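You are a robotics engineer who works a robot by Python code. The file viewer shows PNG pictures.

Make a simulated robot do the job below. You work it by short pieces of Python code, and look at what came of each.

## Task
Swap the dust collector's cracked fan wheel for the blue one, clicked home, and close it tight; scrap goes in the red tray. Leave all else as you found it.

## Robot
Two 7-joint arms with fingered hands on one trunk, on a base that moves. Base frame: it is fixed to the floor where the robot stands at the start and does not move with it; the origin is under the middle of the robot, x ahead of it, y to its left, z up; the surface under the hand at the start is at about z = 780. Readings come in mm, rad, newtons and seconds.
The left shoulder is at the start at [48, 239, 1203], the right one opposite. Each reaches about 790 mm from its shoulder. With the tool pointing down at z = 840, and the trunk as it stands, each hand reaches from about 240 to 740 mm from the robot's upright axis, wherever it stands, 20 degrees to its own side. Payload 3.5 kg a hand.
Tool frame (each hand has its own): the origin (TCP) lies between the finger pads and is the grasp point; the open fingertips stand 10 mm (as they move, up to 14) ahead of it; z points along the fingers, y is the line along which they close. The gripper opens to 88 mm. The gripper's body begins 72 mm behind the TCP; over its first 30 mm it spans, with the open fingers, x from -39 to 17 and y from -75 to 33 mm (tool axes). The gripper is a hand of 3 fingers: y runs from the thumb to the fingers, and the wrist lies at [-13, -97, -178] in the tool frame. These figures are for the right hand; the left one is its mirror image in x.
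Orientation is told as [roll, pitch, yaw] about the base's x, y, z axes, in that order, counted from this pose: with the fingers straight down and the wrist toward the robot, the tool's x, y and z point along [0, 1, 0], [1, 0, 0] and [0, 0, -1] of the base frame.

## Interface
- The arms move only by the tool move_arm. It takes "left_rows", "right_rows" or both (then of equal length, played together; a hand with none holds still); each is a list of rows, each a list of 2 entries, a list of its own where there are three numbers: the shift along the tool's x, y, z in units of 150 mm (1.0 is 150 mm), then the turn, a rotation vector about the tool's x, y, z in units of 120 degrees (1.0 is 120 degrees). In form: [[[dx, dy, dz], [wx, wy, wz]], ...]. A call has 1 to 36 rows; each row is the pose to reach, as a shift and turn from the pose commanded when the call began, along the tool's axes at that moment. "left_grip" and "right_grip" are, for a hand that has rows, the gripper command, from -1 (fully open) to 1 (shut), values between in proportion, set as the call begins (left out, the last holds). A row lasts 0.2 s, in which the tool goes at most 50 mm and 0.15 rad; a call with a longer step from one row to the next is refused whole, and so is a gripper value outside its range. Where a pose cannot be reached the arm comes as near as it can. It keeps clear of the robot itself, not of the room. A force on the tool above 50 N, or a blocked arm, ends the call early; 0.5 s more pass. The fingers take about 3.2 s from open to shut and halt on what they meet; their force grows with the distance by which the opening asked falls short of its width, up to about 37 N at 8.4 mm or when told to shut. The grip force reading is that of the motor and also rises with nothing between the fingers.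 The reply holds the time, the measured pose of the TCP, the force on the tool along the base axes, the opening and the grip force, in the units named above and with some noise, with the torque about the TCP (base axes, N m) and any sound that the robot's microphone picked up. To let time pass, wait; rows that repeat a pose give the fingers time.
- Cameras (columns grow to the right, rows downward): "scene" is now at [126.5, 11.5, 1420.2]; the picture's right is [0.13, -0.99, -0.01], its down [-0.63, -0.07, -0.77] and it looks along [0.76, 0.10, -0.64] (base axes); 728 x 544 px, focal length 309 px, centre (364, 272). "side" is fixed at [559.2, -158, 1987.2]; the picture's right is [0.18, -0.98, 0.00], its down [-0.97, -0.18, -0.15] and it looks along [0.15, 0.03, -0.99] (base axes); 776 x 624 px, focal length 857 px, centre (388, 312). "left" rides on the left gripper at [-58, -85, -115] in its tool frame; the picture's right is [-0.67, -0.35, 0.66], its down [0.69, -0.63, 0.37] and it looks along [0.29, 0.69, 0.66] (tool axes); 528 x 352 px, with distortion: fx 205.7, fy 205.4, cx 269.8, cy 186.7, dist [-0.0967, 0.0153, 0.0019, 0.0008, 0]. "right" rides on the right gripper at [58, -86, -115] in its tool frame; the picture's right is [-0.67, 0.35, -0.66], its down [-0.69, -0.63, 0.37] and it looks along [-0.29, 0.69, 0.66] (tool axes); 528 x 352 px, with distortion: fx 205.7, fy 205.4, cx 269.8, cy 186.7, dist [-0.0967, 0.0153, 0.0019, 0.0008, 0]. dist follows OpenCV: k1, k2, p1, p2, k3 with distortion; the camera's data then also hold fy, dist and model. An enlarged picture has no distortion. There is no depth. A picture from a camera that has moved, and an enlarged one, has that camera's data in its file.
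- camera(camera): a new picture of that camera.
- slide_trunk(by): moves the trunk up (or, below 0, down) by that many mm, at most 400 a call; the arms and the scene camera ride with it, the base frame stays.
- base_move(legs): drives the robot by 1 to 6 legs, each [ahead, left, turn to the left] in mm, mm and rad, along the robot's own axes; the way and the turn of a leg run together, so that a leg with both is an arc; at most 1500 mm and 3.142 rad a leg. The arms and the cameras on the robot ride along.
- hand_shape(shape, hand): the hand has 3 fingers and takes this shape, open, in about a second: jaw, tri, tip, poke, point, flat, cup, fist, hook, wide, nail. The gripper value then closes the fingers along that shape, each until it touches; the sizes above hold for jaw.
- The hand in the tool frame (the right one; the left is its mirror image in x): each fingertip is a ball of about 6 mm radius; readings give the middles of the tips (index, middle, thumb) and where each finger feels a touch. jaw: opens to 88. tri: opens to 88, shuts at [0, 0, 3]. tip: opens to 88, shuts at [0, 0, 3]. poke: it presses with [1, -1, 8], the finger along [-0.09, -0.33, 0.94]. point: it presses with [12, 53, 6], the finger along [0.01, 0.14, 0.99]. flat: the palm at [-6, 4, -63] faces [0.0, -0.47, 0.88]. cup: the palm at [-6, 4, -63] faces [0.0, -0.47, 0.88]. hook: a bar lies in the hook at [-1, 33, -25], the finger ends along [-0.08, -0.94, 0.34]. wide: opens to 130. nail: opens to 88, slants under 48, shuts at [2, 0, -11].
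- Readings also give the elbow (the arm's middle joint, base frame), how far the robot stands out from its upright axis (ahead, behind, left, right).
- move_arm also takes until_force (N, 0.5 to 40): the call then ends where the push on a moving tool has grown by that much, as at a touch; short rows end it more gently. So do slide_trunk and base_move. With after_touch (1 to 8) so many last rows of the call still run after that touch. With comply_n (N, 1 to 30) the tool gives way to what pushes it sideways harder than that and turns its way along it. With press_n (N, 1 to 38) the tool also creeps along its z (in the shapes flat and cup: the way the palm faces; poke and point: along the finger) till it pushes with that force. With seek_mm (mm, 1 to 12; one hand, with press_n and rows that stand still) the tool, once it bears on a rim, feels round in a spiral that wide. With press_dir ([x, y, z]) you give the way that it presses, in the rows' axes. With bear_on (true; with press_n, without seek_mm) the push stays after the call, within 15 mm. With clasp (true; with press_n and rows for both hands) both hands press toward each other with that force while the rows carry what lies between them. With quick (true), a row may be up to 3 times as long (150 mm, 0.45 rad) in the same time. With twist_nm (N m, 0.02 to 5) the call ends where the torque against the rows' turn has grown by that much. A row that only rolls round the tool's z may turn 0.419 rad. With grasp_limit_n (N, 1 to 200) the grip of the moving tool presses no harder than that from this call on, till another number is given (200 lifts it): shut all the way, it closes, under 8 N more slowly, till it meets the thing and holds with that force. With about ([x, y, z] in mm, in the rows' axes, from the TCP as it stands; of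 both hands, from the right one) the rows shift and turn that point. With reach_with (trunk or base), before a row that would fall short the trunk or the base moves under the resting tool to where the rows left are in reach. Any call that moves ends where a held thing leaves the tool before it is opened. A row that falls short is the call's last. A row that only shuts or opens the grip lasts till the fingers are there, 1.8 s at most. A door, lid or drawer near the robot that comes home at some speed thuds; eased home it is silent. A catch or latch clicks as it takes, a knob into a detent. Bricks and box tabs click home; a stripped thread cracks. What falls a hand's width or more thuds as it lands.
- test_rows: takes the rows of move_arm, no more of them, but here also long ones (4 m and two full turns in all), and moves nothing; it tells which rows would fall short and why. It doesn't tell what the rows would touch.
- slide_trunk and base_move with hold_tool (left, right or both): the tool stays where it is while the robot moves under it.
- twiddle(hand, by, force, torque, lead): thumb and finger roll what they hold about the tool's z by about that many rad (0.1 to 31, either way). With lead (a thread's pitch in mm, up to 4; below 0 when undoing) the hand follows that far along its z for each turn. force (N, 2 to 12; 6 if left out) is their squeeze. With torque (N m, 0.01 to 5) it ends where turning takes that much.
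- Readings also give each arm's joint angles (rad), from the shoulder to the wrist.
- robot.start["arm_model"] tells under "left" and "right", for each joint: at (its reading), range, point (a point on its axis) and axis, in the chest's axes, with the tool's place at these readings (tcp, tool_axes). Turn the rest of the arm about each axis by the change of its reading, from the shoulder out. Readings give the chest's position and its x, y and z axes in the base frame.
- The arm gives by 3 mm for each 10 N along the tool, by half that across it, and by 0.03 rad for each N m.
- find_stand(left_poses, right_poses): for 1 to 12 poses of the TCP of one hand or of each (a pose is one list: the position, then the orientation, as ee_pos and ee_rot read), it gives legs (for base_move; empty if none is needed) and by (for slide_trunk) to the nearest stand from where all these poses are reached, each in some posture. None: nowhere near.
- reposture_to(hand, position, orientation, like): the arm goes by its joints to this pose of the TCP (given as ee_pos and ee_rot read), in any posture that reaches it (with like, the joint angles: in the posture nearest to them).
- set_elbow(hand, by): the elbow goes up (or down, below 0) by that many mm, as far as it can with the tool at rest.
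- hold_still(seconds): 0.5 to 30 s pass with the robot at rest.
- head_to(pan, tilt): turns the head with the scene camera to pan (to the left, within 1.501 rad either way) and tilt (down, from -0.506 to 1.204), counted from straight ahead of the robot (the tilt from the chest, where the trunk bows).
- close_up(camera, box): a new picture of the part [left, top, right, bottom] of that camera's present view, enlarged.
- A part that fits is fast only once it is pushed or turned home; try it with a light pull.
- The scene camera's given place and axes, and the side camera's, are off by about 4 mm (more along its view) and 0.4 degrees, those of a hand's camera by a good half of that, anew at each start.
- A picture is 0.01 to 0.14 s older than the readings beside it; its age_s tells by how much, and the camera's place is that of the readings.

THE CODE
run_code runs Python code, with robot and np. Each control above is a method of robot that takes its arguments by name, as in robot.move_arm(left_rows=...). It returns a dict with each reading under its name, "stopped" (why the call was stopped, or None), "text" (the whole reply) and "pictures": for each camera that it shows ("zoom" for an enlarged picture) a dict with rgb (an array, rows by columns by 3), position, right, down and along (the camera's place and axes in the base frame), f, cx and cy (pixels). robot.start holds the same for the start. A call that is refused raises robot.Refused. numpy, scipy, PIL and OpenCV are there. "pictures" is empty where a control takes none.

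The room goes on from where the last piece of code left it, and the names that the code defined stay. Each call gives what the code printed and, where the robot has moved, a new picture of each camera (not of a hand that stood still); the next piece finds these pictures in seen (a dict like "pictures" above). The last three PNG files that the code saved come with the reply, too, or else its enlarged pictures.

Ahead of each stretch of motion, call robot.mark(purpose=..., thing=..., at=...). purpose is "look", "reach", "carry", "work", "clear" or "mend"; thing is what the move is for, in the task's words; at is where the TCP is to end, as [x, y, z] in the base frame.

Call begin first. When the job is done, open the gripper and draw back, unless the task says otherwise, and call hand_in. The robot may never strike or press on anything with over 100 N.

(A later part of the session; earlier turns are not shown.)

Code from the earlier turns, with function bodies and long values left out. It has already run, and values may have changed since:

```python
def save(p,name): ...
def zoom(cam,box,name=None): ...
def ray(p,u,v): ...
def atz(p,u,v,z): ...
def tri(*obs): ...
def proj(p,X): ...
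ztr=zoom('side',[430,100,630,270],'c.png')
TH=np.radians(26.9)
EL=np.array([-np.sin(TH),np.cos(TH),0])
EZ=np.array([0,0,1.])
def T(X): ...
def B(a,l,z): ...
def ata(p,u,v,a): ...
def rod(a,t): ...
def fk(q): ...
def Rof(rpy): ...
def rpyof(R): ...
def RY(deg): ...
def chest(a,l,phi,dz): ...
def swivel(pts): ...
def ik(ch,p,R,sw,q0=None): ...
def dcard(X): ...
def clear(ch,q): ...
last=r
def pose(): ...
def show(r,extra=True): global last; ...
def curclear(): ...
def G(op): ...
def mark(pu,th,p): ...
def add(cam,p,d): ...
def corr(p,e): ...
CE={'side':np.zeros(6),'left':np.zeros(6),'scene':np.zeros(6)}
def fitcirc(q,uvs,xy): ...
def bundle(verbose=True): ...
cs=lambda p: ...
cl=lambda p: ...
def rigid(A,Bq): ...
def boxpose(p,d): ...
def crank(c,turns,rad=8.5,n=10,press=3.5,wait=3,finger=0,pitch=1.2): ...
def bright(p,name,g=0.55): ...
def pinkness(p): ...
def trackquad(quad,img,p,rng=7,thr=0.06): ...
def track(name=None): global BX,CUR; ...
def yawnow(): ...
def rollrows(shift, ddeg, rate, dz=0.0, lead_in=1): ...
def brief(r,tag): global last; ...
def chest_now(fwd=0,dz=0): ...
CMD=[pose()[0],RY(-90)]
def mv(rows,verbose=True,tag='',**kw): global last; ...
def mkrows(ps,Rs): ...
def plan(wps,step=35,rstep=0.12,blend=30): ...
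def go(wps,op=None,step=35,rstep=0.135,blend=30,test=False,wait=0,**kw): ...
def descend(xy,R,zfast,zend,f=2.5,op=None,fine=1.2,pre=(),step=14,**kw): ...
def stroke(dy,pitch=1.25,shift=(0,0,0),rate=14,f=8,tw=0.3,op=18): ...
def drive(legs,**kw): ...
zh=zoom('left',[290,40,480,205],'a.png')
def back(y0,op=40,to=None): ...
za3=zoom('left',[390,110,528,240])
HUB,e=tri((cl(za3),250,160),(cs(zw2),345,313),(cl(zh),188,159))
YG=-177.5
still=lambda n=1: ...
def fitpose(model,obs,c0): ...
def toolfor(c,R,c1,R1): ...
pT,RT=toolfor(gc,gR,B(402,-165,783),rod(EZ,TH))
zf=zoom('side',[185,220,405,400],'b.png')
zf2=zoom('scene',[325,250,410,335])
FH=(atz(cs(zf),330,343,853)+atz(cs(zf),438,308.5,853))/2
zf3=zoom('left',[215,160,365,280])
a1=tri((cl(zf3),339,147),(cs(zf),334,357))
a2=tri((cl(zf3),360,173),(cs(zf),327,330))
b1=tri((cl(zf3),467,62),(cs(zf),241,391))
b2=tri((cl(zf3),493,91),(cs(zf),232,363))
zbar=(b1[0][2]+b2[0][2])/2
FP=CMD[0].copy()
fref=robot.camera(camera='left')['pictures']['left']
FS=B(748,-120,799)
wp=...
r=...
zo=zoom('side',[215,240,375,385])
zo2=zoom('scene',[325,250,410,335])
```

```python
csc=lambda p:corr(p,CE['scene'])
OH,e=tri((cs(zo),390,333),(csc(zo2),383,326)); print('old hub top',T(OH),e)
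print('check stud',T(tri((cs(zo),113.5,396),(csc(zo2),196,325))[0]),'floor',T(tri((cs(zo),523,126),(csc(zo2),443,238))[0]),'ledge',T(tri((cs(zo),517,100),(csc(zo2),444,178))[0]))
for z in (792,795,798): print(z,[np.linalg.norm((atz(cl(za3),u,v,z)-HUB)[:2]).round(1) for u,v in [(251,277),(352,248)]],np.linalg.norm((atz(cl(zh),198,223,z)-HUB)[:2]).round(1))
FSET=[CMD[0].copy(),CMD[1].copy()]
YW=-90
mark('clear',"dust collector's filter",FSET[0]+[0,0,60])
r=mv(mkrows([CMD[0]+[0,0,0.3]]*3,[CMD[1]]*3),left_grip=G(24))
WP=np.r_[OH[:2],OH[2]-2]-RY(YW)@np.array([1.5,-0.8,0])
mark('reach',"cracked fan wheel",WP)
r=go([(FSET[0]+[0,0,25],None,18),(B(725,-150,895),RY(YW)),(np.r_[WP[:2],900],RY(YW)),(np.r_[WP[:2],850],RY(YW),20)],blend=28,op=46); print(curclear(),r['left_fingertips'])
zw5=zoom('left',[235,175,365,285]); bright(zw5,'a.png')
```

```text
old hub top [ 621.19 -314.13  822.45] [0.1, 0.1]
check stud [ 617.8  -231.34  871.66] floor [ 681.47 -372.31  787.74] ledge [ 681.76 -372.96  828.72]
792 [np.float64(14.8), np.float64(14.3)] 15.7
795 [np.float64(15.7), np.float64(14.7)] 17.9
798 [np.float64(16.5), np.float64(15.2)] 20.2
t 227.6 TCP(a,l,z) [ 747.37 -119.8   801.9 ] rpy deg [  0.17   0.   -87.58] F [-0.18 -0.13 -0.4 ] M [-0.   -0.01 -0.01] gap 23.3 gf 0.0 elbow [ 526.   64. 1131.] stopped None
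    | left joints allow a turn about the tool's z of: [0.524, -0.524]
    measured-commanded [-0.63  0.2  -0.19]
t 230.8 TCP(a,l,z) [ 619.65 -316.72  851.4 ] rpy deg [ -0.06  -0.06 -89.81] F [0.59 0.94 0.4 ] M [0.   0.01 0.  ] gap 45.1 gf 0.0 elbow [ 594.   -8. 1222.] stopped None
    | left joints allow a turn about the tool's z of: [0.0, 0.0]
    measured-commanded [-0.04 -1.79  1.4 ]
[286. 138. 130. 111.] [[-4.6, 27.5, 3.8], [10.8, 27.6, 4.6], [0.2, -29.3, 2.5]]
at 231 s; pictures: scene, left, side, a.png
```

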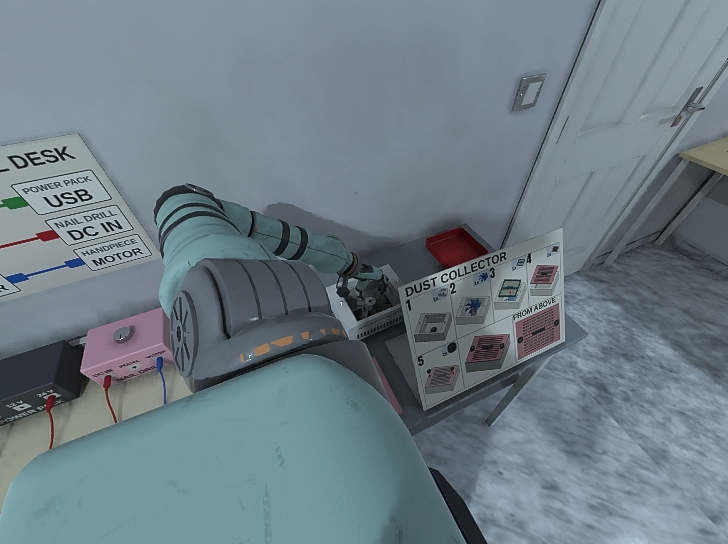

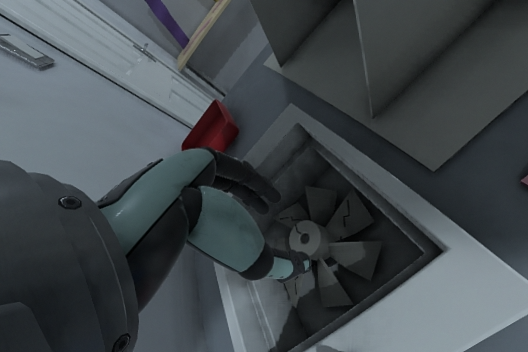

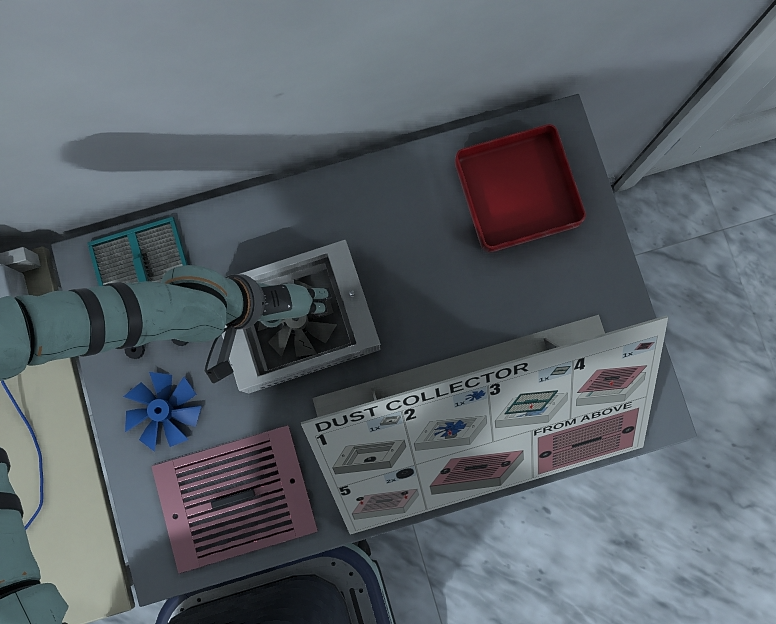

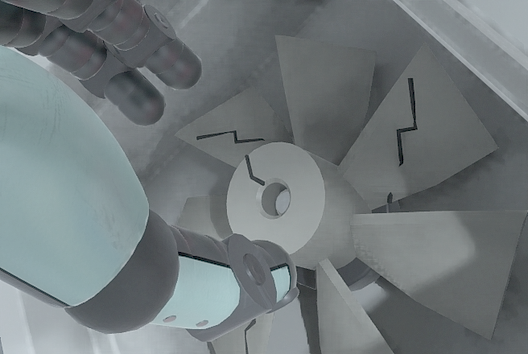

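```python
print(last['left_joint angles'],swivel(fk(np.array(last['left_joint angles']))[2]))
OH2,e=tri((cs(zo),390,333),(cl(zw5),276,199)); print(T(OH2),e, T(atz(cl(zw5),276,199,822)))
SH,e=tri((cs(zo),392,335),(cl(zw5),286,202)); print('shaft top',T(SH),e)
```

```text
[-0.548, 1.333, -0.182, 1.649, 1.466, -0.253, -0.077] 1.985279247836901
[ 621.73 -313.96  818.09] [0.2, 0.2] [ 620.02 -311.87  822.  ]
shaft top [ 621.7  -314.1   813.05] [0.2, 0.2]
at 231 s; pictures: none, as the robot has not moved
```

```python
OH=np.r_[OH2[:2],818.8]
WP=np.r_[OH[:2],OH[2]-2]-RY(YW)@np.array([1.8,-0.8,0])+EL*1.0
mark('reach',"cracked fan wheel",WP)
r=show(robot.set_elbow(hand='left',by=-90)); print(r['left_joint angles'],T(pose()[0]-CMD[0]))
r=descend(WP,RY(YW),WP[2]+3,WP[2],f=3,step=10)
r=mv(still(2),left_grip=1.0,grasp_limit_n=22); print(r['left_fingertips'])
WP=CMD[0].copy(); WPm=pose()
wref=zoom('left',[235,175,365,285]); bright(wref,'a.png'); wref2=robot.camera(camera='left')['pictures']['left']
```

```text
t 231.8 TCP(a,l,z) [ 620.51 -315.92  852.  ] rpy deg [ -0.17  -0.17 -89.81] F [-0.09 -0.4   0.9 ] M [ 0.02  0.01 -0.02] gap 45.1 gf 0.1 elbow [ 544.   34. 1129.] stopped None
[-0.538, 0.918, 0.225, 1.649, 1.447, -0.75, -0.202] [ 0.82 -0.99  2.  ]
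t 234.2 TCP(a,l,z) [ 619.97 -315.65  818.4 ] rpy deg [  0.06  -0.17 -89.81] F [0.27 0.54 1.7 ] M [ 0.03 -0.04 -0.01] gap 45.4 gf 0.1 elbow [ 535.   28. 1111.] stopped None
    | left_touch: [-, [11.9, 28.5, 10.3], -]
    | left joints allow a turn about the tool's z of: [3.84, -3.491]
    measured-commanded [ 0.04 -1.89  1.6 ]
t 236.1 TCP(a,l,z) [ 623.73 -315.76  818.1 ] rpy deg [  0.34  -0.23 -89.3 ] F [ 7.54 -2.37  1.7 ] M [-0.01 -0.15  0.38] gap 15.9 gf 22.4 elbow [ 533.   28. 1116.] stopped None
    | left_touch: [[-13.9, 13.6, 8.9], [4.5, 8.8, 2.9], [-3.6, -17.2, 2.6]]
    | left joints allow a turn about the tool's z of: [3.84, -3.491]
    measured-commanded [ 3.8 -2.   1.3]
[[-11.3, 14.7, 3.9], [7.6, 10.6, 1.7], [-1.4, -19.8, 2.1]]
at 236 s; pictures: scene, left, side, a.png
```

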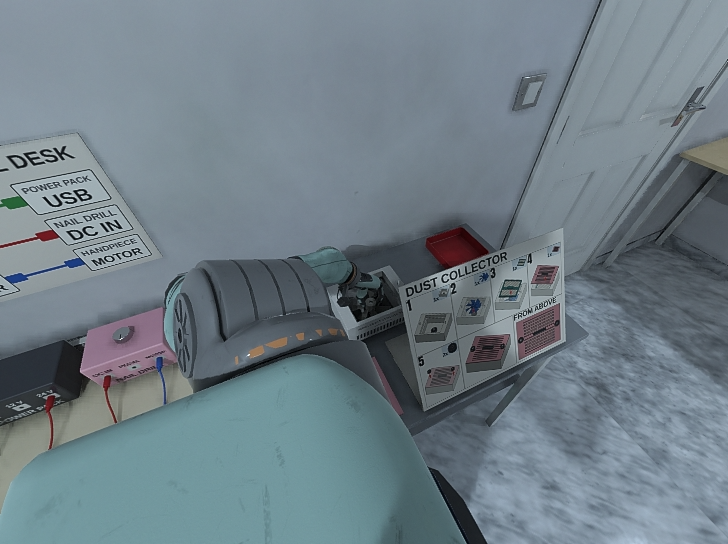

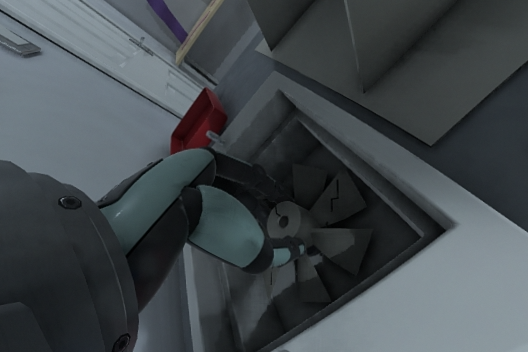

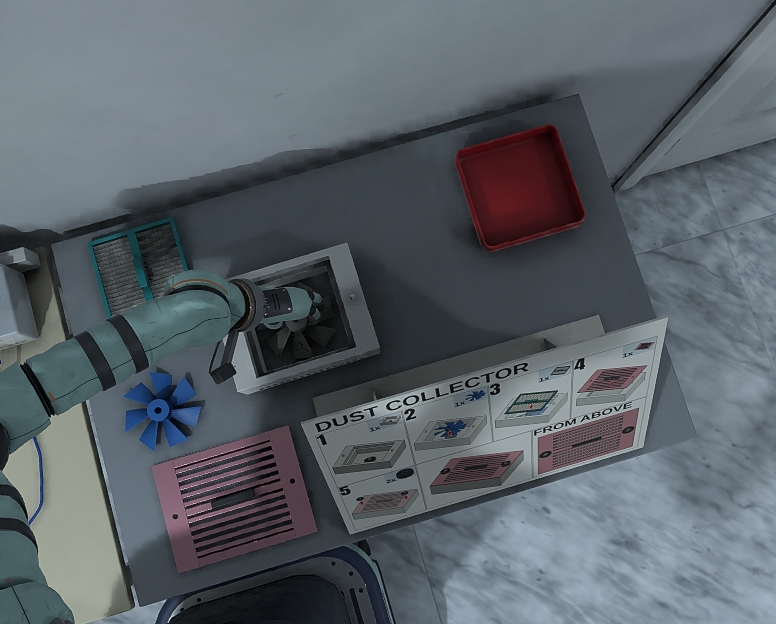

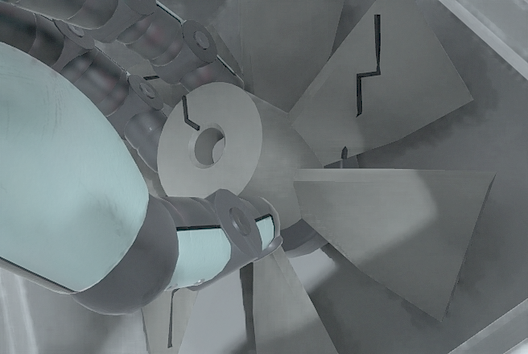

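```python
p,R=pose()
for z in (818,820,822): X=atz(cl(wref),210,147,z); print(z,T(X),R.T@(X-p))
zs9=zoom('side',[185,220,405,400]); bright(zs9,'b.png')
zx=zoom('left',[215,150,345,275]); bright(zx,'a.png',0.45)
zx2=zoom('scene',[325,250,410,335]); bright(zx2,'c.png')
```

```text
818 [ 619.09 -314.82  818.  ] [-4.62 -1.    0.07]
820 [ 618.12 -313.36  820.  ] [-5.56 -2.46 -1.94]
822 [ 617.15 -311.9   822.  ] [-6.5  -3.92 -3.95]
at 236 s; pictures: b.png, a.png, c.png
```

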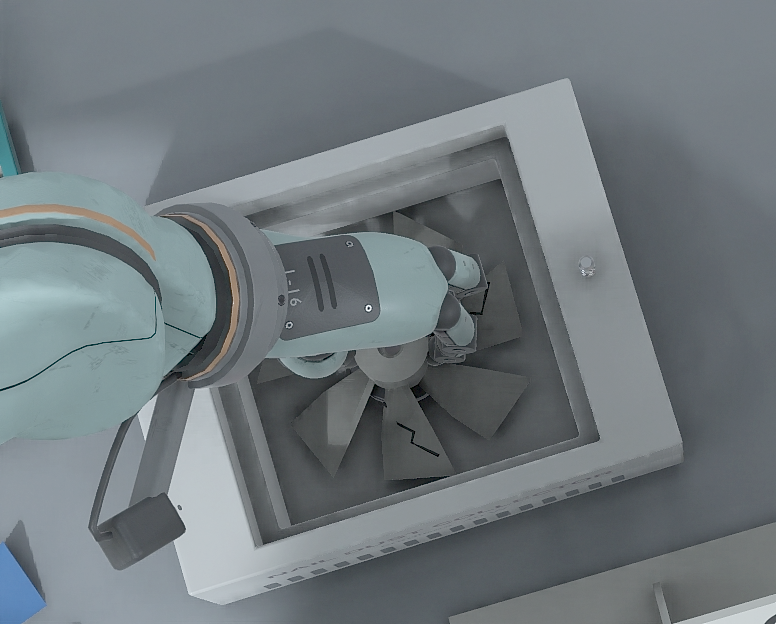

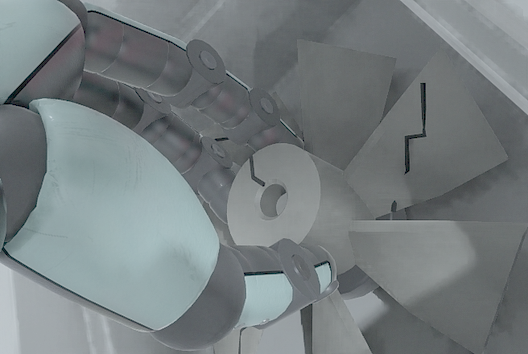

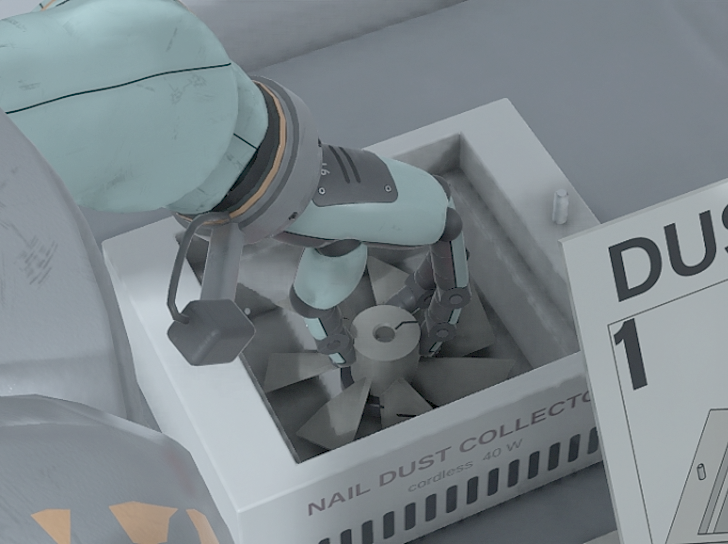

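```python
mark('mend',"cracked fan wheel",B(616.5,-314,820.6))
W2=B(616.3,-312.4,819.2)
r=mv(mkrows([CMD[0],CMD[0],CMD[0],(CMD[0]+W2)/2,W2,W2],[RY(YW)]*6),left_grip=G(44)); print(r['left_fingertips'])
wref=zoom('left',[235,175,365,285]); bright(wref,'a.png'); zs9=zoom('side',[185,220,405,400]); bright(zs9,'b.png')
```

```text
t 240.1 TCP(a,l,z) [ 617.89 -311.79  818.9 ] rpy deg [  0.23   0.   -89.75] F [-0.63 -0.13  0.2 ] M [ 0.04  0.   -0.04] gap 43.6 gf 0.1 elbow [ 531.   32. 1115.] stopped None
    | left joints allow a turn about the tool's z of: [4.014, -3.491]
    measured-commanded [ 1.59  0.61 -0.3 ]
[[-4.4, 28.0, 4.0], [8.7, 27.0, 2.6], [0.3, -28.6, 1.9]]
at 240 s; pictures: scene, left, side, a.png, b.png
```

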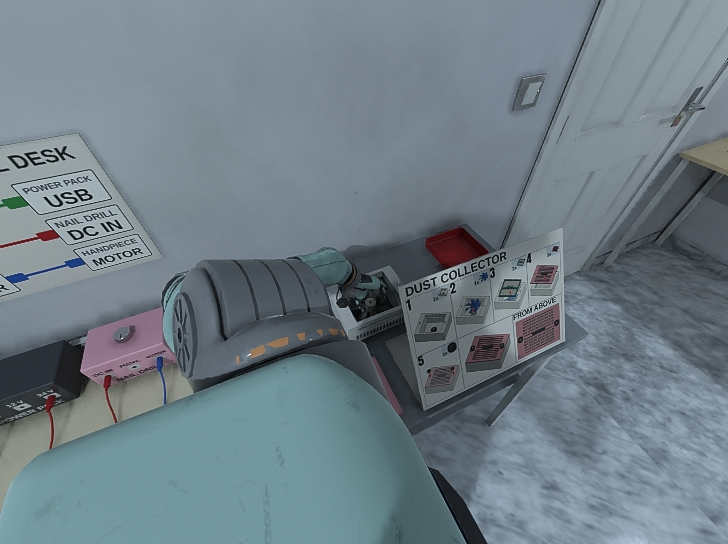

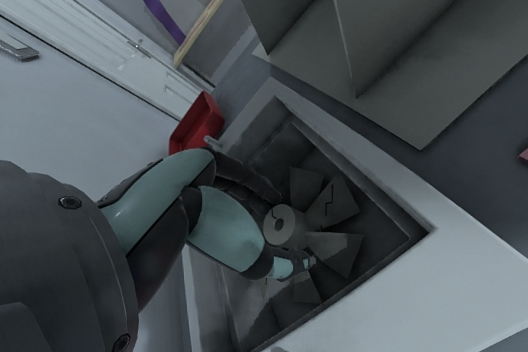

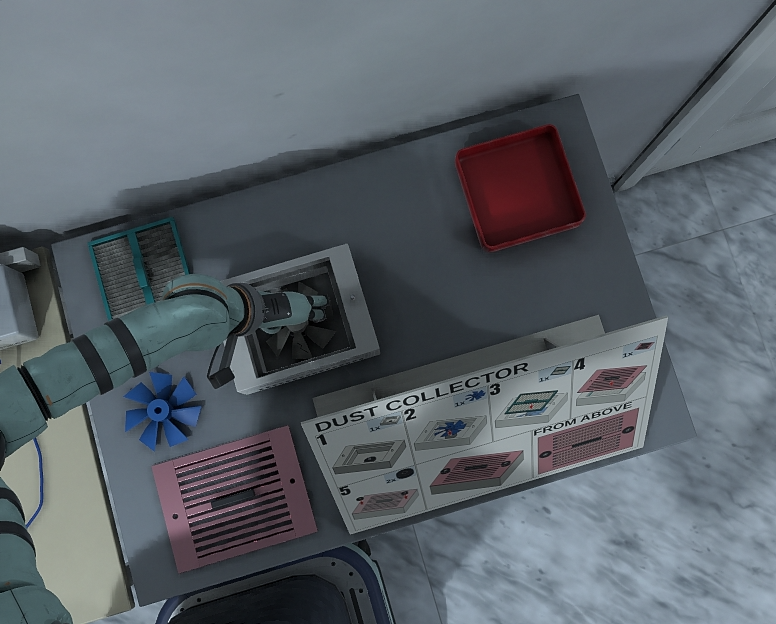

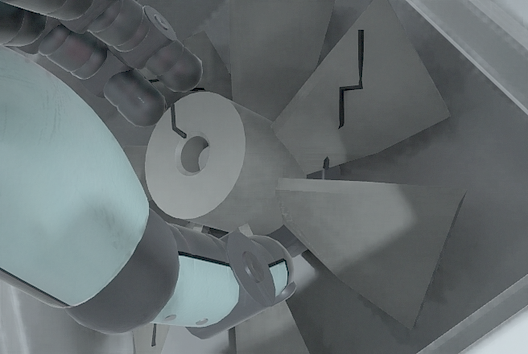

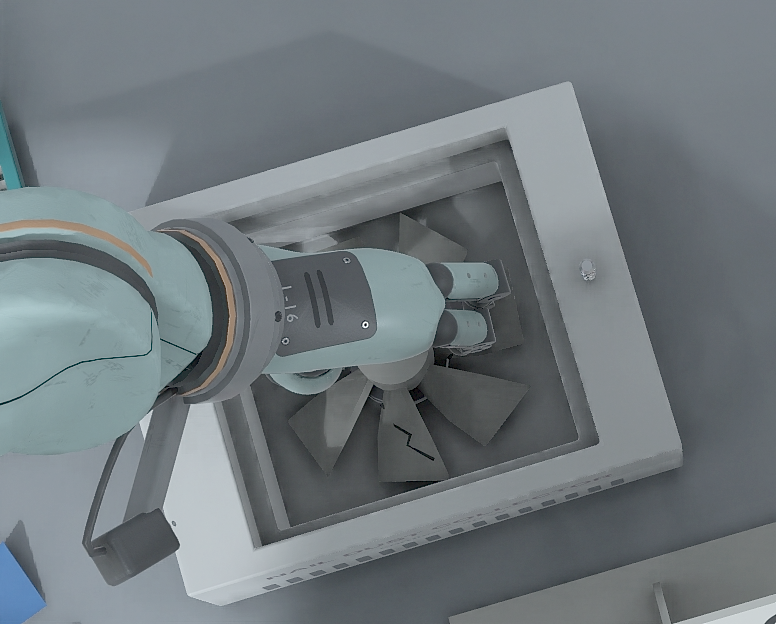

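```python
p,R=pose()
HM={'farR':(75,-98,0),'nearR':(-75,-98,0),'nearL':(-75,98,0),'farL':(75,98,0),'studR':(0,-83.1,16),'studL':(0,83.1,16),'oFR':(64.4,-68.2,0),'oNR':(-64.4,-68.2,0),'oNL':(-64.4,68.2,0),'oFL':(64.4,68.2,0)}
def housing(q,d):
    th,R_,t_,e=rigid([rod(EZ,TH)@np.array(HM[k],float) for k in d],[atz(q,*d[k],854.7+HM[k][2]) for k in d]); print('housing centre',T(t_)[:2],'yaw',np.degrees(th).round(2),'err',e.round(2)); return t_,np.degrees(th)
housing(cs(zf),{'farL':(82,224),'farR':(563,68),'nearR':(683,432),'nearL':(194,595),'studR':(584.5,252),'studL':(166,388),'oFL':(164,224),'oFR':(501,115),'oNR':(600,430),'oNL':(260,540)})
HC,HY=housing(cs(zs9),{'farR':(570,81),'studR':(587.5,265),'oFR':(507,127),'oNR':(598,443),'oNL':(255,547),'nearR':(680,446),'nearL':(188,597)})
for z in (819,820.5,822): X=atz(cl(wref),195,154,z); print(z,T(X),R.T@(X-p))
X=(atz(cl(wref),195,154,821)+HC)/2; X[2]=821
want=np.array([2.0,-1.0,0]); d=X-R@want-p; d[2]=0.9; print('shift',T(d))
r=mv(mkrows([CMD[0]+d]*2,[RY(YW)]*2))
r=mv(still(2),left_grip=1.0,grasp_limit_n=13); print(r['left_fingertips'])
wref=zoom('left',[235,175,365,285]); bright(wref,'a.png')
```

```text
housing centre [ 620.77 -314.28] yaw 2.07 err 0.98
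housing centre [ 617.69 -313.59] yaw 0.68 err 0.84
819 [ 617.82 -315.    819.  ] [-0.08  3.21 -0.1 ]
820.5 [ 617.05 -313.89  820.5 ] [-0.84  2.09 -1.6 ]
822 [ 616.29 -312.78  822.  ] [-1.6   0.98 -3.11]
shift [-2.65 -2.77  0.9 ]
t 240.7 TCP(a,l,z) [ 614.83 -315.4   820.7 ] rpy deg [  0.23   0.   -89.75] F [-0.31  0.05  0.5 ] M [-0.    0.01  0.  ] gap 43.6 gf 0.0 elbow [ 531.   28. 1114.] stopped None
    | left joints allow a turn about the tool's z of: [4.014, -3.491]
    measured-commanded [ 1.18 -0.23  0.6 ]
t 242.5 TCP(a,l,z) [ 614.47 -315.66  820.4 ] rpy deg [  0.23   0.   -89.75] F [-1.65  0.28 -0.1 ] M [ 0.01 -0.02 -0.01] gap 21.6 gf 9.0 elbow [ 533.   30. 1113.] stopped None
    | left_touch: [[-3.0, 9.6, 3.3], [7.2, 10.6, 3.4], [1.1, -16.6, 1.7]]
    | left joints allow a turn about the tool's z of: [4.014, -3.491]
    measured-commanded [ 0.82 -0.49  0.3 ]
[[-5.0, 13.3, 2.8], [8.7, 14.8, 3.2], [0.1, -21.0, 2.1]]
at 243 s; pictures: scene, left, side, a.png
```

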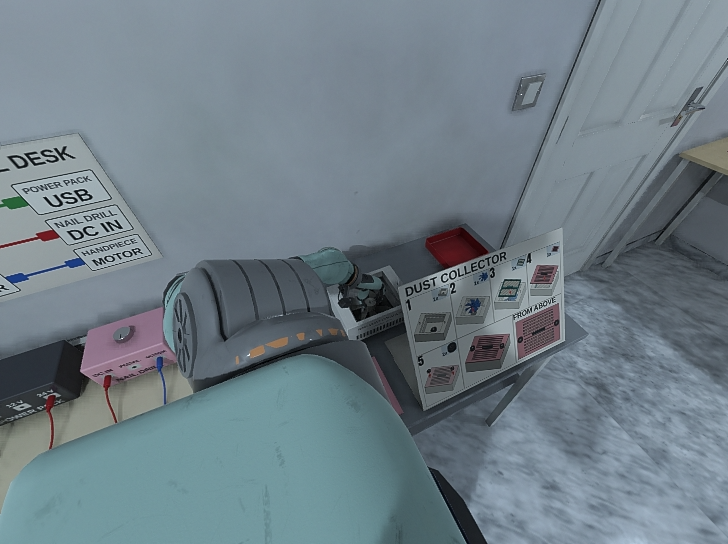

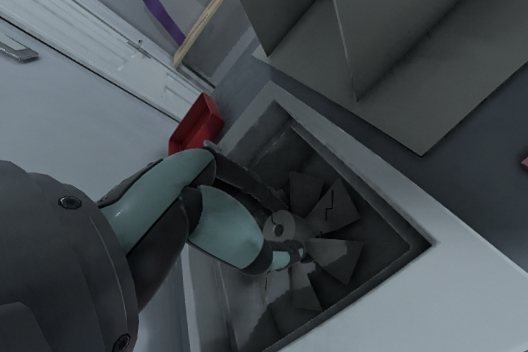

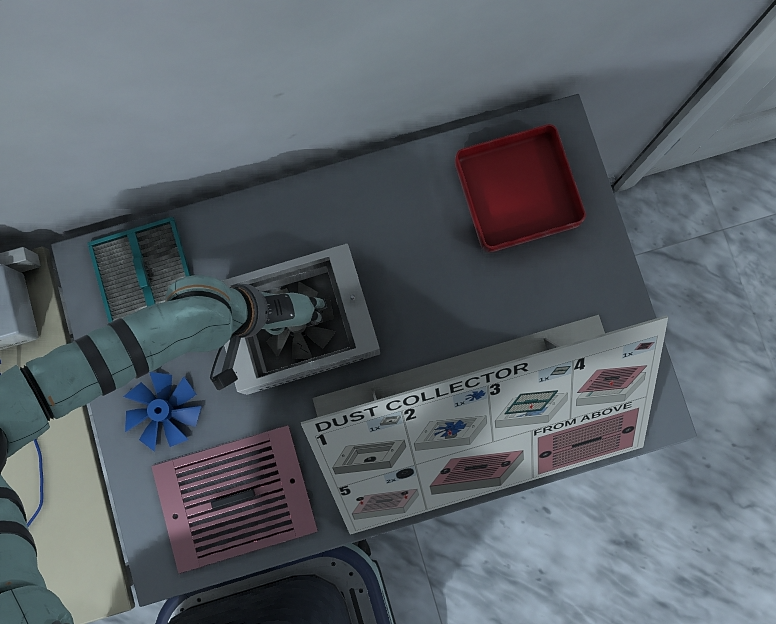

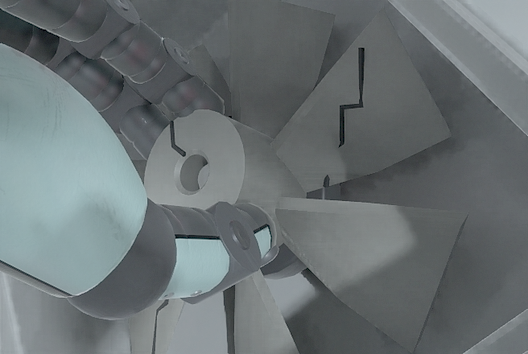

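```python
WP=CMD[0].copy(); WPm=pose()
mark('work',"cracked fan wheel",WP+[0,0,80])
r=mv(mkrows([WP+[0,0,z] for z in (0.3,1,2,3,4,5,6,7,8)],[RY(YW)]*9),until_force=16); print(r['left_fingertips'])
w2=zoom('left',[235,175,365,285]); bright(w2,'a.png'); zx2=zoom('scene',[315,250,420,350]); bright(zx2,'b.png')
```

```text
t 244.6 TCP(a,l,z) [ 614.03 -314.32  828.  ] rpy deg [  0.23   0.   -89.75] F [-0.76  0.05 -0.6 ] M [ 0.   -0.01  0.01] gap 20.9 gf 9.0 elbow [ 538.   30. 1119.] stopped None
    | left_touch: [[-3.6, 9.7, 3.3], [7.8, 10.3, 3.5], [1.6, -17.1, 2.1]]
    | left joints allow a turn about the tool's z of: [4.014, -3.491]
    | heard: pop
    measured-commanded [ 0.38  0.85 -0.1 ]
[[-5.0, 13.3, 2.8], [8.7, 14.8, 3.2], [1.2, -20.9, 2.3]]
at 245 s; pictures: scene, left, side, a.png, b.png
```

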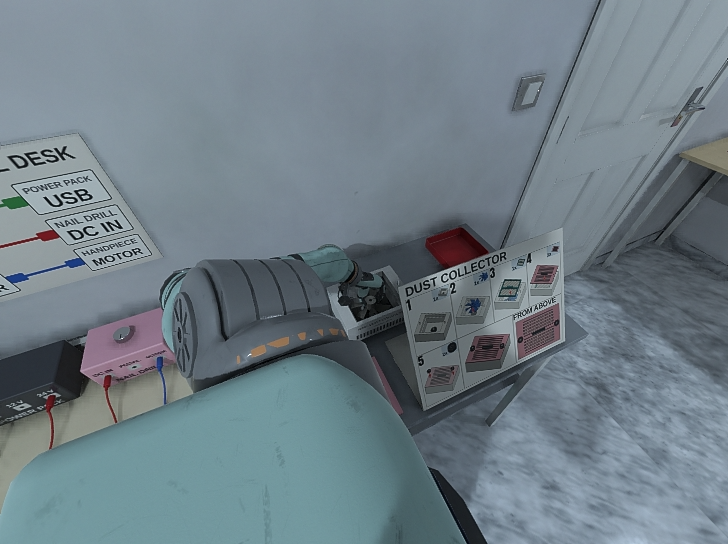

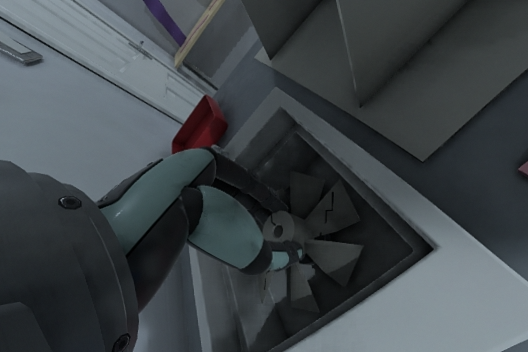

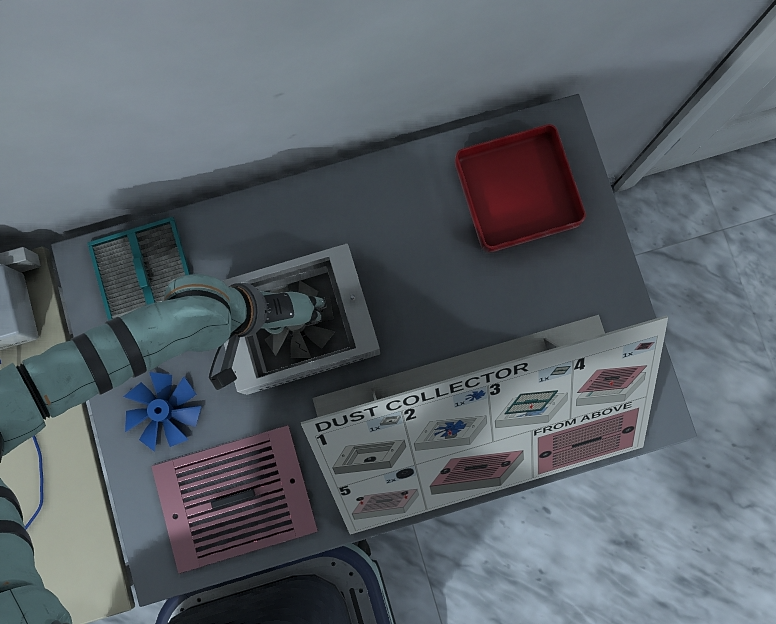

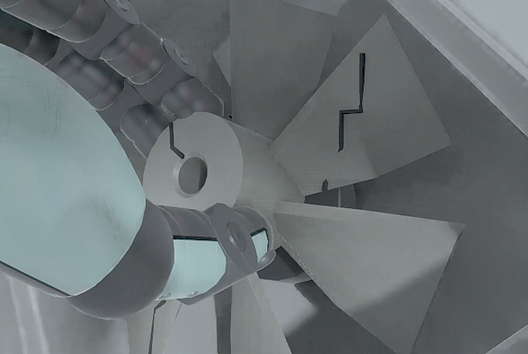

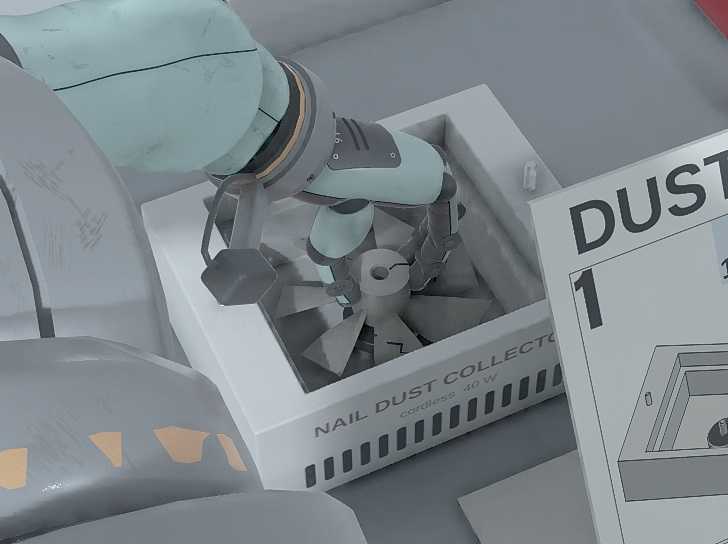

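```python
TR=np.mean([atz(cs(ztr),u,v,816) for u,v in [(114,185),(481,83),(600,443),(222,548)]],0); print('tray',T(TR))
mark('carry',"cracked fan wheel",np.r_[TR[:2],810])
r=mv(mkrows([WP+[0,0,z] for z in (11,15,20,25,30,35,40,45,50,55,60)],[RY(YW)]*11),until_force=5)
if not r['stopped']:
    r=go([(WP+[0,0,85],None,15),(B(640,-330,925),RY(-85))],step=20)
qn=np.array(last['left_joint angles']); print('swivel',swivel(fk(qn)[2]))
for fwd in (220,270,320):
  for y in (-60,-80):
    ch=chest_now(fwd); out=[]
    for sw in (0.3,0.7,1.1,1.5):
        q,e,es=ik(ch,np.r_[TR[:2],809],RY(y),sw,qn); out.append((round(e,1),round(q[3],2),round(q[5],2),clear(ch,q).min()))
    print(fwd,y,np.array(out).tolist())
zo3=zoom('left',[280,150,528,352]); bright(zo3,'a.png')
```

```text
tray [ 715.21 -668.54  816.  ]
t 247.2 TCP(a,l,z) [ 615.82 -313.88  879.1 ] rpy deg [  0.23   0.   -89.75] F [0.5  0.53 0.4 ] M [-0.02  0.04  0.  ] gap 18.9 gf 9.4 elbow [ 552.   47. 1151.] stopped None
    | left_touch: [[-3.0, 9.9, 3.1], [7.9, 9.0, 3.8], [0.7, -17.2, 2.8]]
    | left joints allow a turn about the tool's z of: [4.014, -3.665]
    measured-commanded [ 2.17  1.29 -1.  ]
t 249.2 TCP(a,l,z) [ 639.48 -329.58  924.4 ] rpy deg [ -0.06  -0.11 -85.  ] F [ 0.26 -0.81 -0.4 ] M [ 0.02 -0.02 -0.01] gap 18.9 gf 9.0 elbow [ 566.   39. 1178.] stopped None
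    | left_touch: [[-3.1, 10.0, 2.8], [7.9, 9.9, 2.7], [0.8, -17.3, 2.7]]
    | left joints allow a turn about the tool's z of: [4.189, -3.491]
    measured-commanded [-0.52  0.42 -0.6 ]
swivel 1.4650910503130332
220 -60 [[0.0, 0.95, -0.99, -49.0], [0.0, 0.95, -0.86, -13.0], [0.0, 0.95, -0.71, 24.0], [0.0, 0.95, -0.53, 63.0]]
220 -80 [[0.0, 0.75, -1.08, -21.0], [0.0, 0.75, -0.93, 6.0], [0.0, 0.75, -0.77, 34.0], [0.0, 0.75, -0.59, 63.0]]
270 -60 [[0.0, 1.14, -1.08, -52.0], [0.0, 1.13, -0.93, -28.0], [0.0, 1.13, -0.75, 18.0], [0.0, 1.13, -0.55, 65.0]]
270 -80 [[0.0, 0.97, -1.2, -41.0], [0.0, 0.97, -1.02, -11.0], [0.0, 0.96, -0.81, 26.0], [0.0, 0.96, -0.59, 66.0]]
320 -60 [[0.0, 1.27, -1.15, -51.0], [0.0, 1.26, -0.98, -39.0], [0.0, 1.26, -0.77, 9.0], [0.0, 1.26, -0.55, 63.0]]
320 -80 [[0.0, 1.12, -1.3, -46.0], [0.0, 1.11, -1.09, -25.0], [0.0, 1.1, -0.85, 18.0], [0.0, 1.1, -0.6, 65.0]]
at 249 s; pictures: scene, left, side, a.png
```

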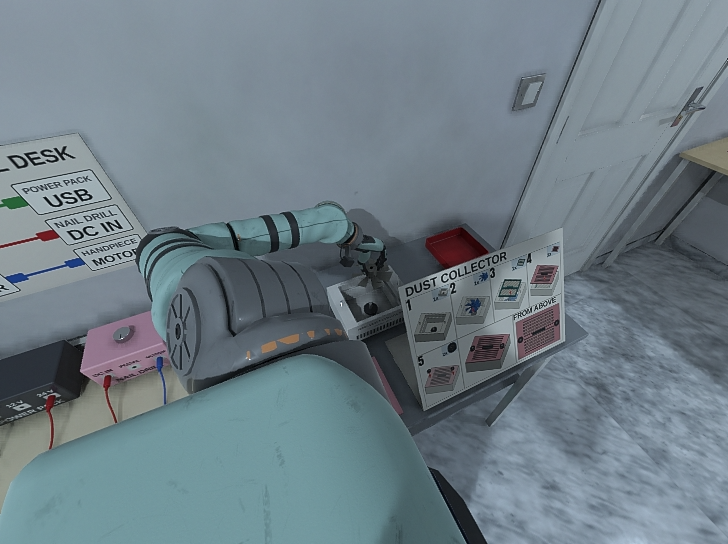

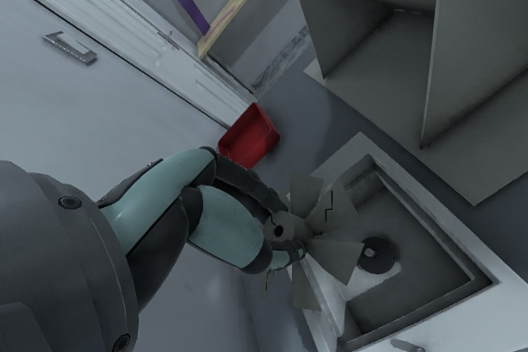

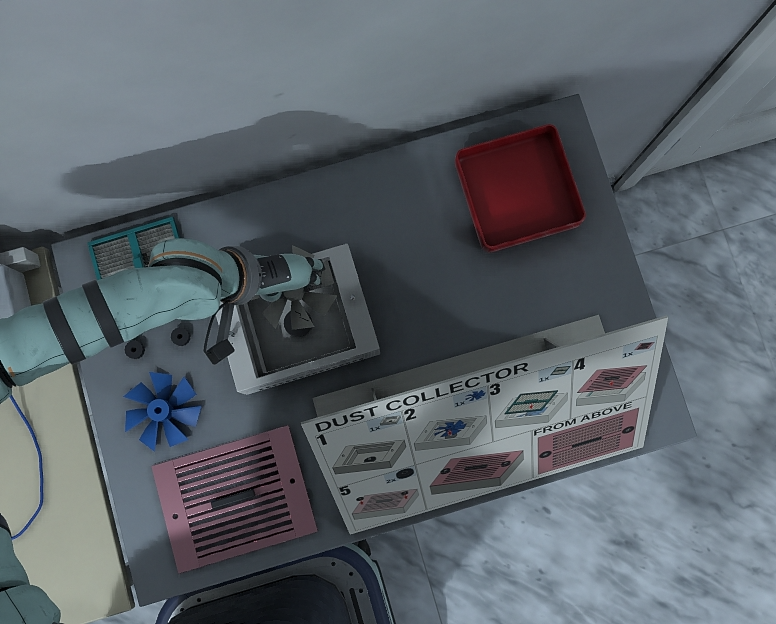

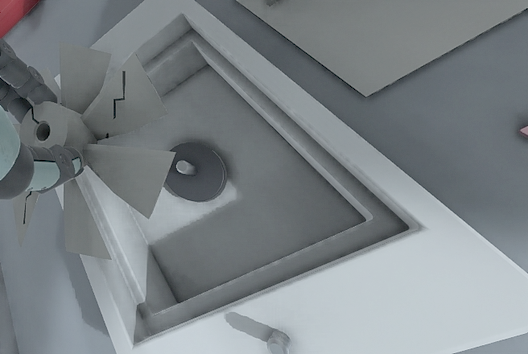

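```python
zsh=zoom('left',[340,228,410,282]); bright(zsh,'a.png')
drive([[232,0,0]]); print(curclear())
TRp=np.r_[TR[:2],810]-RY(-75)@np.array([2,-3,0])
wp=[(TRp+[0,0,100]+EL*10,RY(-76)),(TRp+[0,0,48],RY(-75),20)]
go(wp,test=True)
if not last['stopped'] and curclear().min()>40:
    r=go(wp,step=30); print(curclear(),swivel(fk(np.array(r['left_joint angles']))[2]),r['left_joint angles'])
zt2=zoom('side',[430,100,630,270],'b.png')
```

```text
t 251.5 TCP(a,l,z) [ 640.82 -567.42  925.1 ] rpy deg [  0.     0.06 -84.94] F [-0.14 -0.71 -0.6 ] M [0.04 0.04 0.03] gap 18.8 gf 9.4 elbow [ 570. -202. 1176.] stopped None
    | left_touch: [[-3.5, 9.5, 3.6], [7.5, 10.4, 3.2], [1.1, -15.8, 2.4]]
    base [  69.58 -300.49    0.  ] -89.75
[125. 118. 129.  77.]
8 every row is in reach
left fingertips at the last pose, as now bent (base frame): [[945.0, -288.0, 857.0], [957.0, -280.0, 857.0], [927.0, -260.0, 857.0]]
t 254.2 TCP(a,l,z) [ 713.83 -670.4   858.5 ] rpy deg [  0.11  -0.06 -75.03] F [-0.4   0.76 -0.9 ] M [-0.01 -0.04 -0.03] gap 21.4 gf 9.0 elbow [ 561. -332. 1123.] stopped None
    | left_touch: [[-3.5, 10.4, 3.6], [7.7, 10.9, 3.3], [1.9, -16.3, 2.1]]
    | left joints allow a turn about the tool's z of: [0.698, -2.269]
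    measured-commanded [-0.23  1.56  0.5 ]
[ 61.  74. 182. 151.] 1.22967268288668 [-0.023, 1.0, 0.049, 1.121, 1.408, -0.803, -0.04]
at 254 s; pictures: scene, right, left, side, a.png, b.png
```

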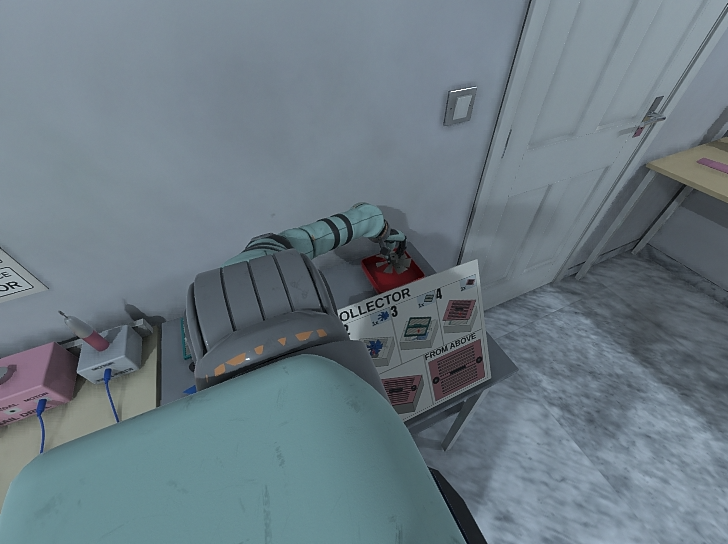

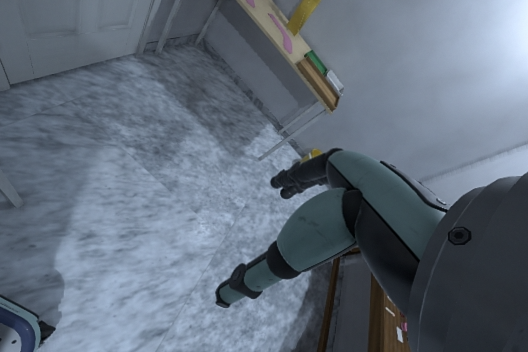

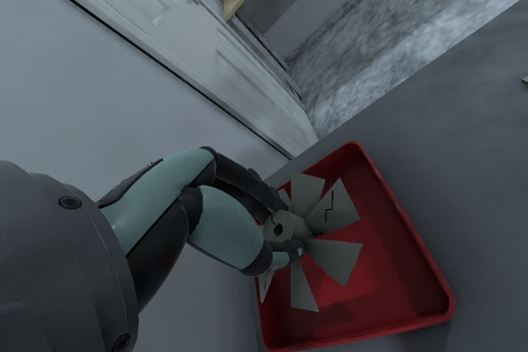

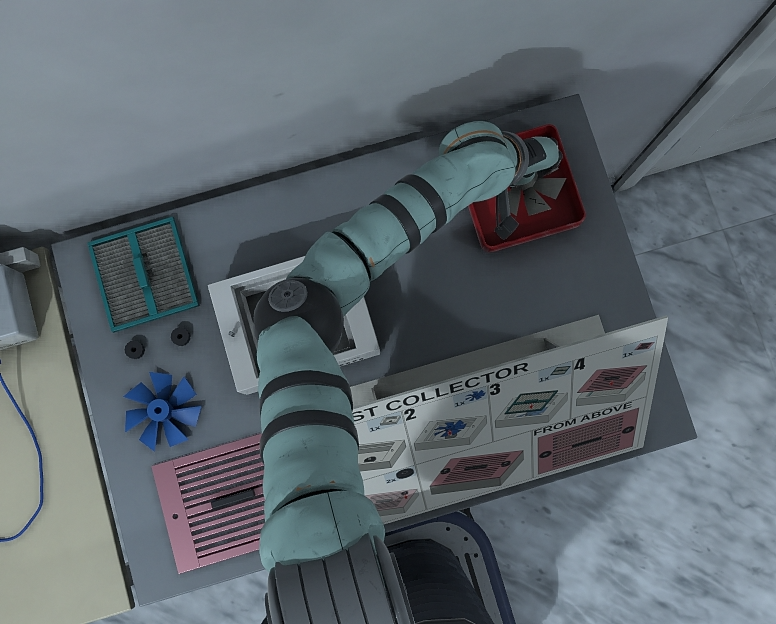

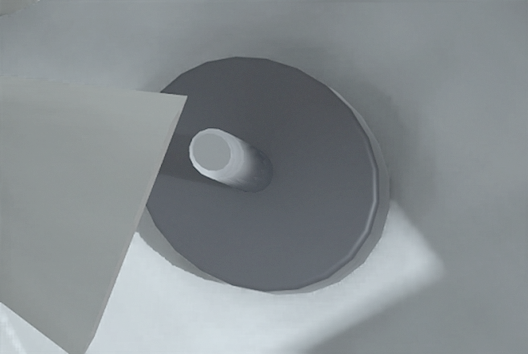

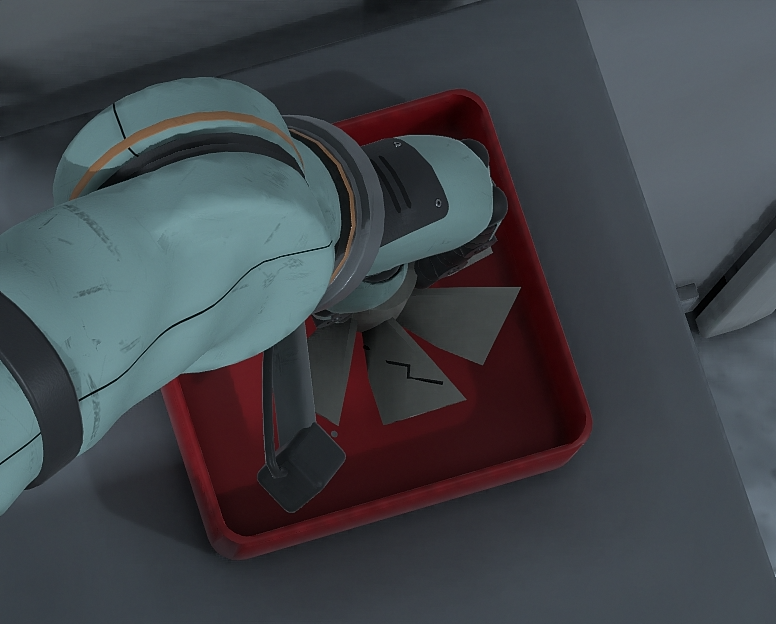

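```python
r=descend(TRp,RY(-75),814,802,f=2.5,fine=1.2,step=12); print(curclear())
```

```text
t 258.4 TCP(a,l,z) [ 713.46 -672.45  806.9 ] rpy deg [  0.11  -0.06 -75.03] F [ 0.63 -0.09  1.8 ] M [ 0.01  0.   -0.02] gap 20.6 gf 10.4 elbow [ 543. -359. 1097.] stopped stopped in row 15 (left hand): the force on the tool changed by as much as was asked; the commanded pose now lies on the row's line, as far along as the tool got
    | left_touch: [[-4.0, 10.0, 3.2], [7.8, 10.3, 2.7], [1.0, -15.9, 2.2]]
    | left joints allow a turn about the tool's z of: [0.349, 0.0]
    | stopped in row 15 (left hand): the force on the tool changed by as much as was asked; the commanded pose now lies on the row's line, as far along as the tool got
    measured-commanded [-0.6  -0.5   0.02]
[ 33.  44. 189. 175.]
at 258 s; pictures: scene, left, side
```

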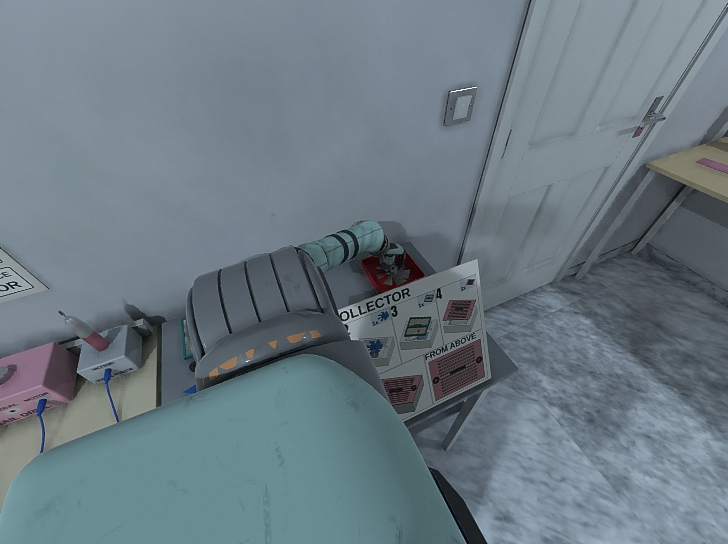

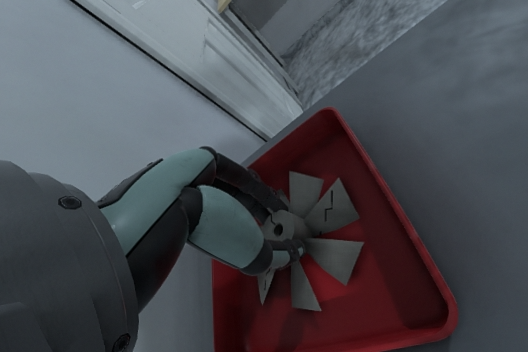

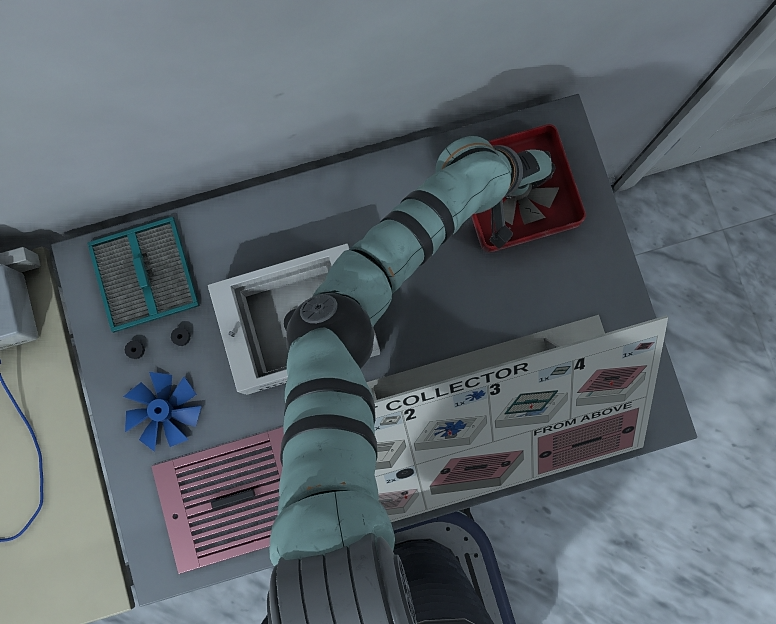

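```python
mark('clear',"cracked fan wheel",B(650,-580,920))
r=go([(CMD[0]+[0,0,35],None,18),(B(700,-655,895),RY(-80)),(B(650,-580,920),RY(-88))],op=46,wait=1); print(curclear())
YB=-105
BP=np.r_[HUB[:2],805.5]-RY(YB)@np.array([2,-2,0])
mark('reach',"blue fan wheel",BP)
drive([[-232,0,0]]); print(curclear())
wp=[(B(600,-190,915),RY(-98)),(BP+[0,0,80],RY(YB)),(BP+[0,0,26],RY(YB),20)]
go(wp,test=True)
if not last['stopped']:
    r=go(wp); print(curclear(),r['left_joint angles'])
zb5=zoom('left',[235,175,365,285]); bright(zb5,'a.png'); zo4=zoom('side',[215,240,375,385]); bright(zo4,'b.png')
```

```text
t 261.7 TCP(a,l,z) [ 651.47 -581.13  921.  ] rpy deg [  0.23  -0.29 -88.21] F [-0.4   0.76  0.5 ] M [ 0.03 -0.    0.  ] gap 44.7 gf 0.1 elbow [ 576. -220. 1176.] stopped None
    | left joints allow a turn about the tool's z of: [4.014, -3.491]
    measured-commanded [ 1.47 -1.13  1.  ]
[122. 124. 143.  92.]
t 264.0 TCP(a,l,z) [ 650.18 -335.46  921.1 ] rpy deg [  0.06  -0.52 -88.26] F [ 0.22 -0.67 -0.5 ] M [ 0.01  0.02 -0.02] gap 44.7 gf 0.0 elbow [ 576.   24. 1178.] stopped None
    base [ 66.94 -55.49   0.  ] -89.81
[291. 161. 142. 102.]
12 every row is in reach
left fingertips at the last pose, as now bent (base frame): [[537.0, 128.0, 827.0], [551.0, 131.0, 828.0], [530.0, 187.0, 828.0]]
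t 266.6 TCP(a,l,z) [ 548.62 -104.86  831.6 ] rpy deg [   0.      0.4  -105.11] F [ 0.13 -0.18  0.2 ] M [ 0.04 -0.04 -0.04] gap 45.0 gf 0.0 elbow [ 404.  176. 1122.] stopped None
    | left joints allow a turn about the tool's z of: [5.934, -1.047]
    measured-commanded [-0.72 -4.43  0.1 ]
[334. 269. 214. 282.] [-0.937, 0.387, 0.553, 1.847, 1.785, -1.098, -0.972]
at 267 s; pictures: scene, right, left, side, a.png, b.png
```

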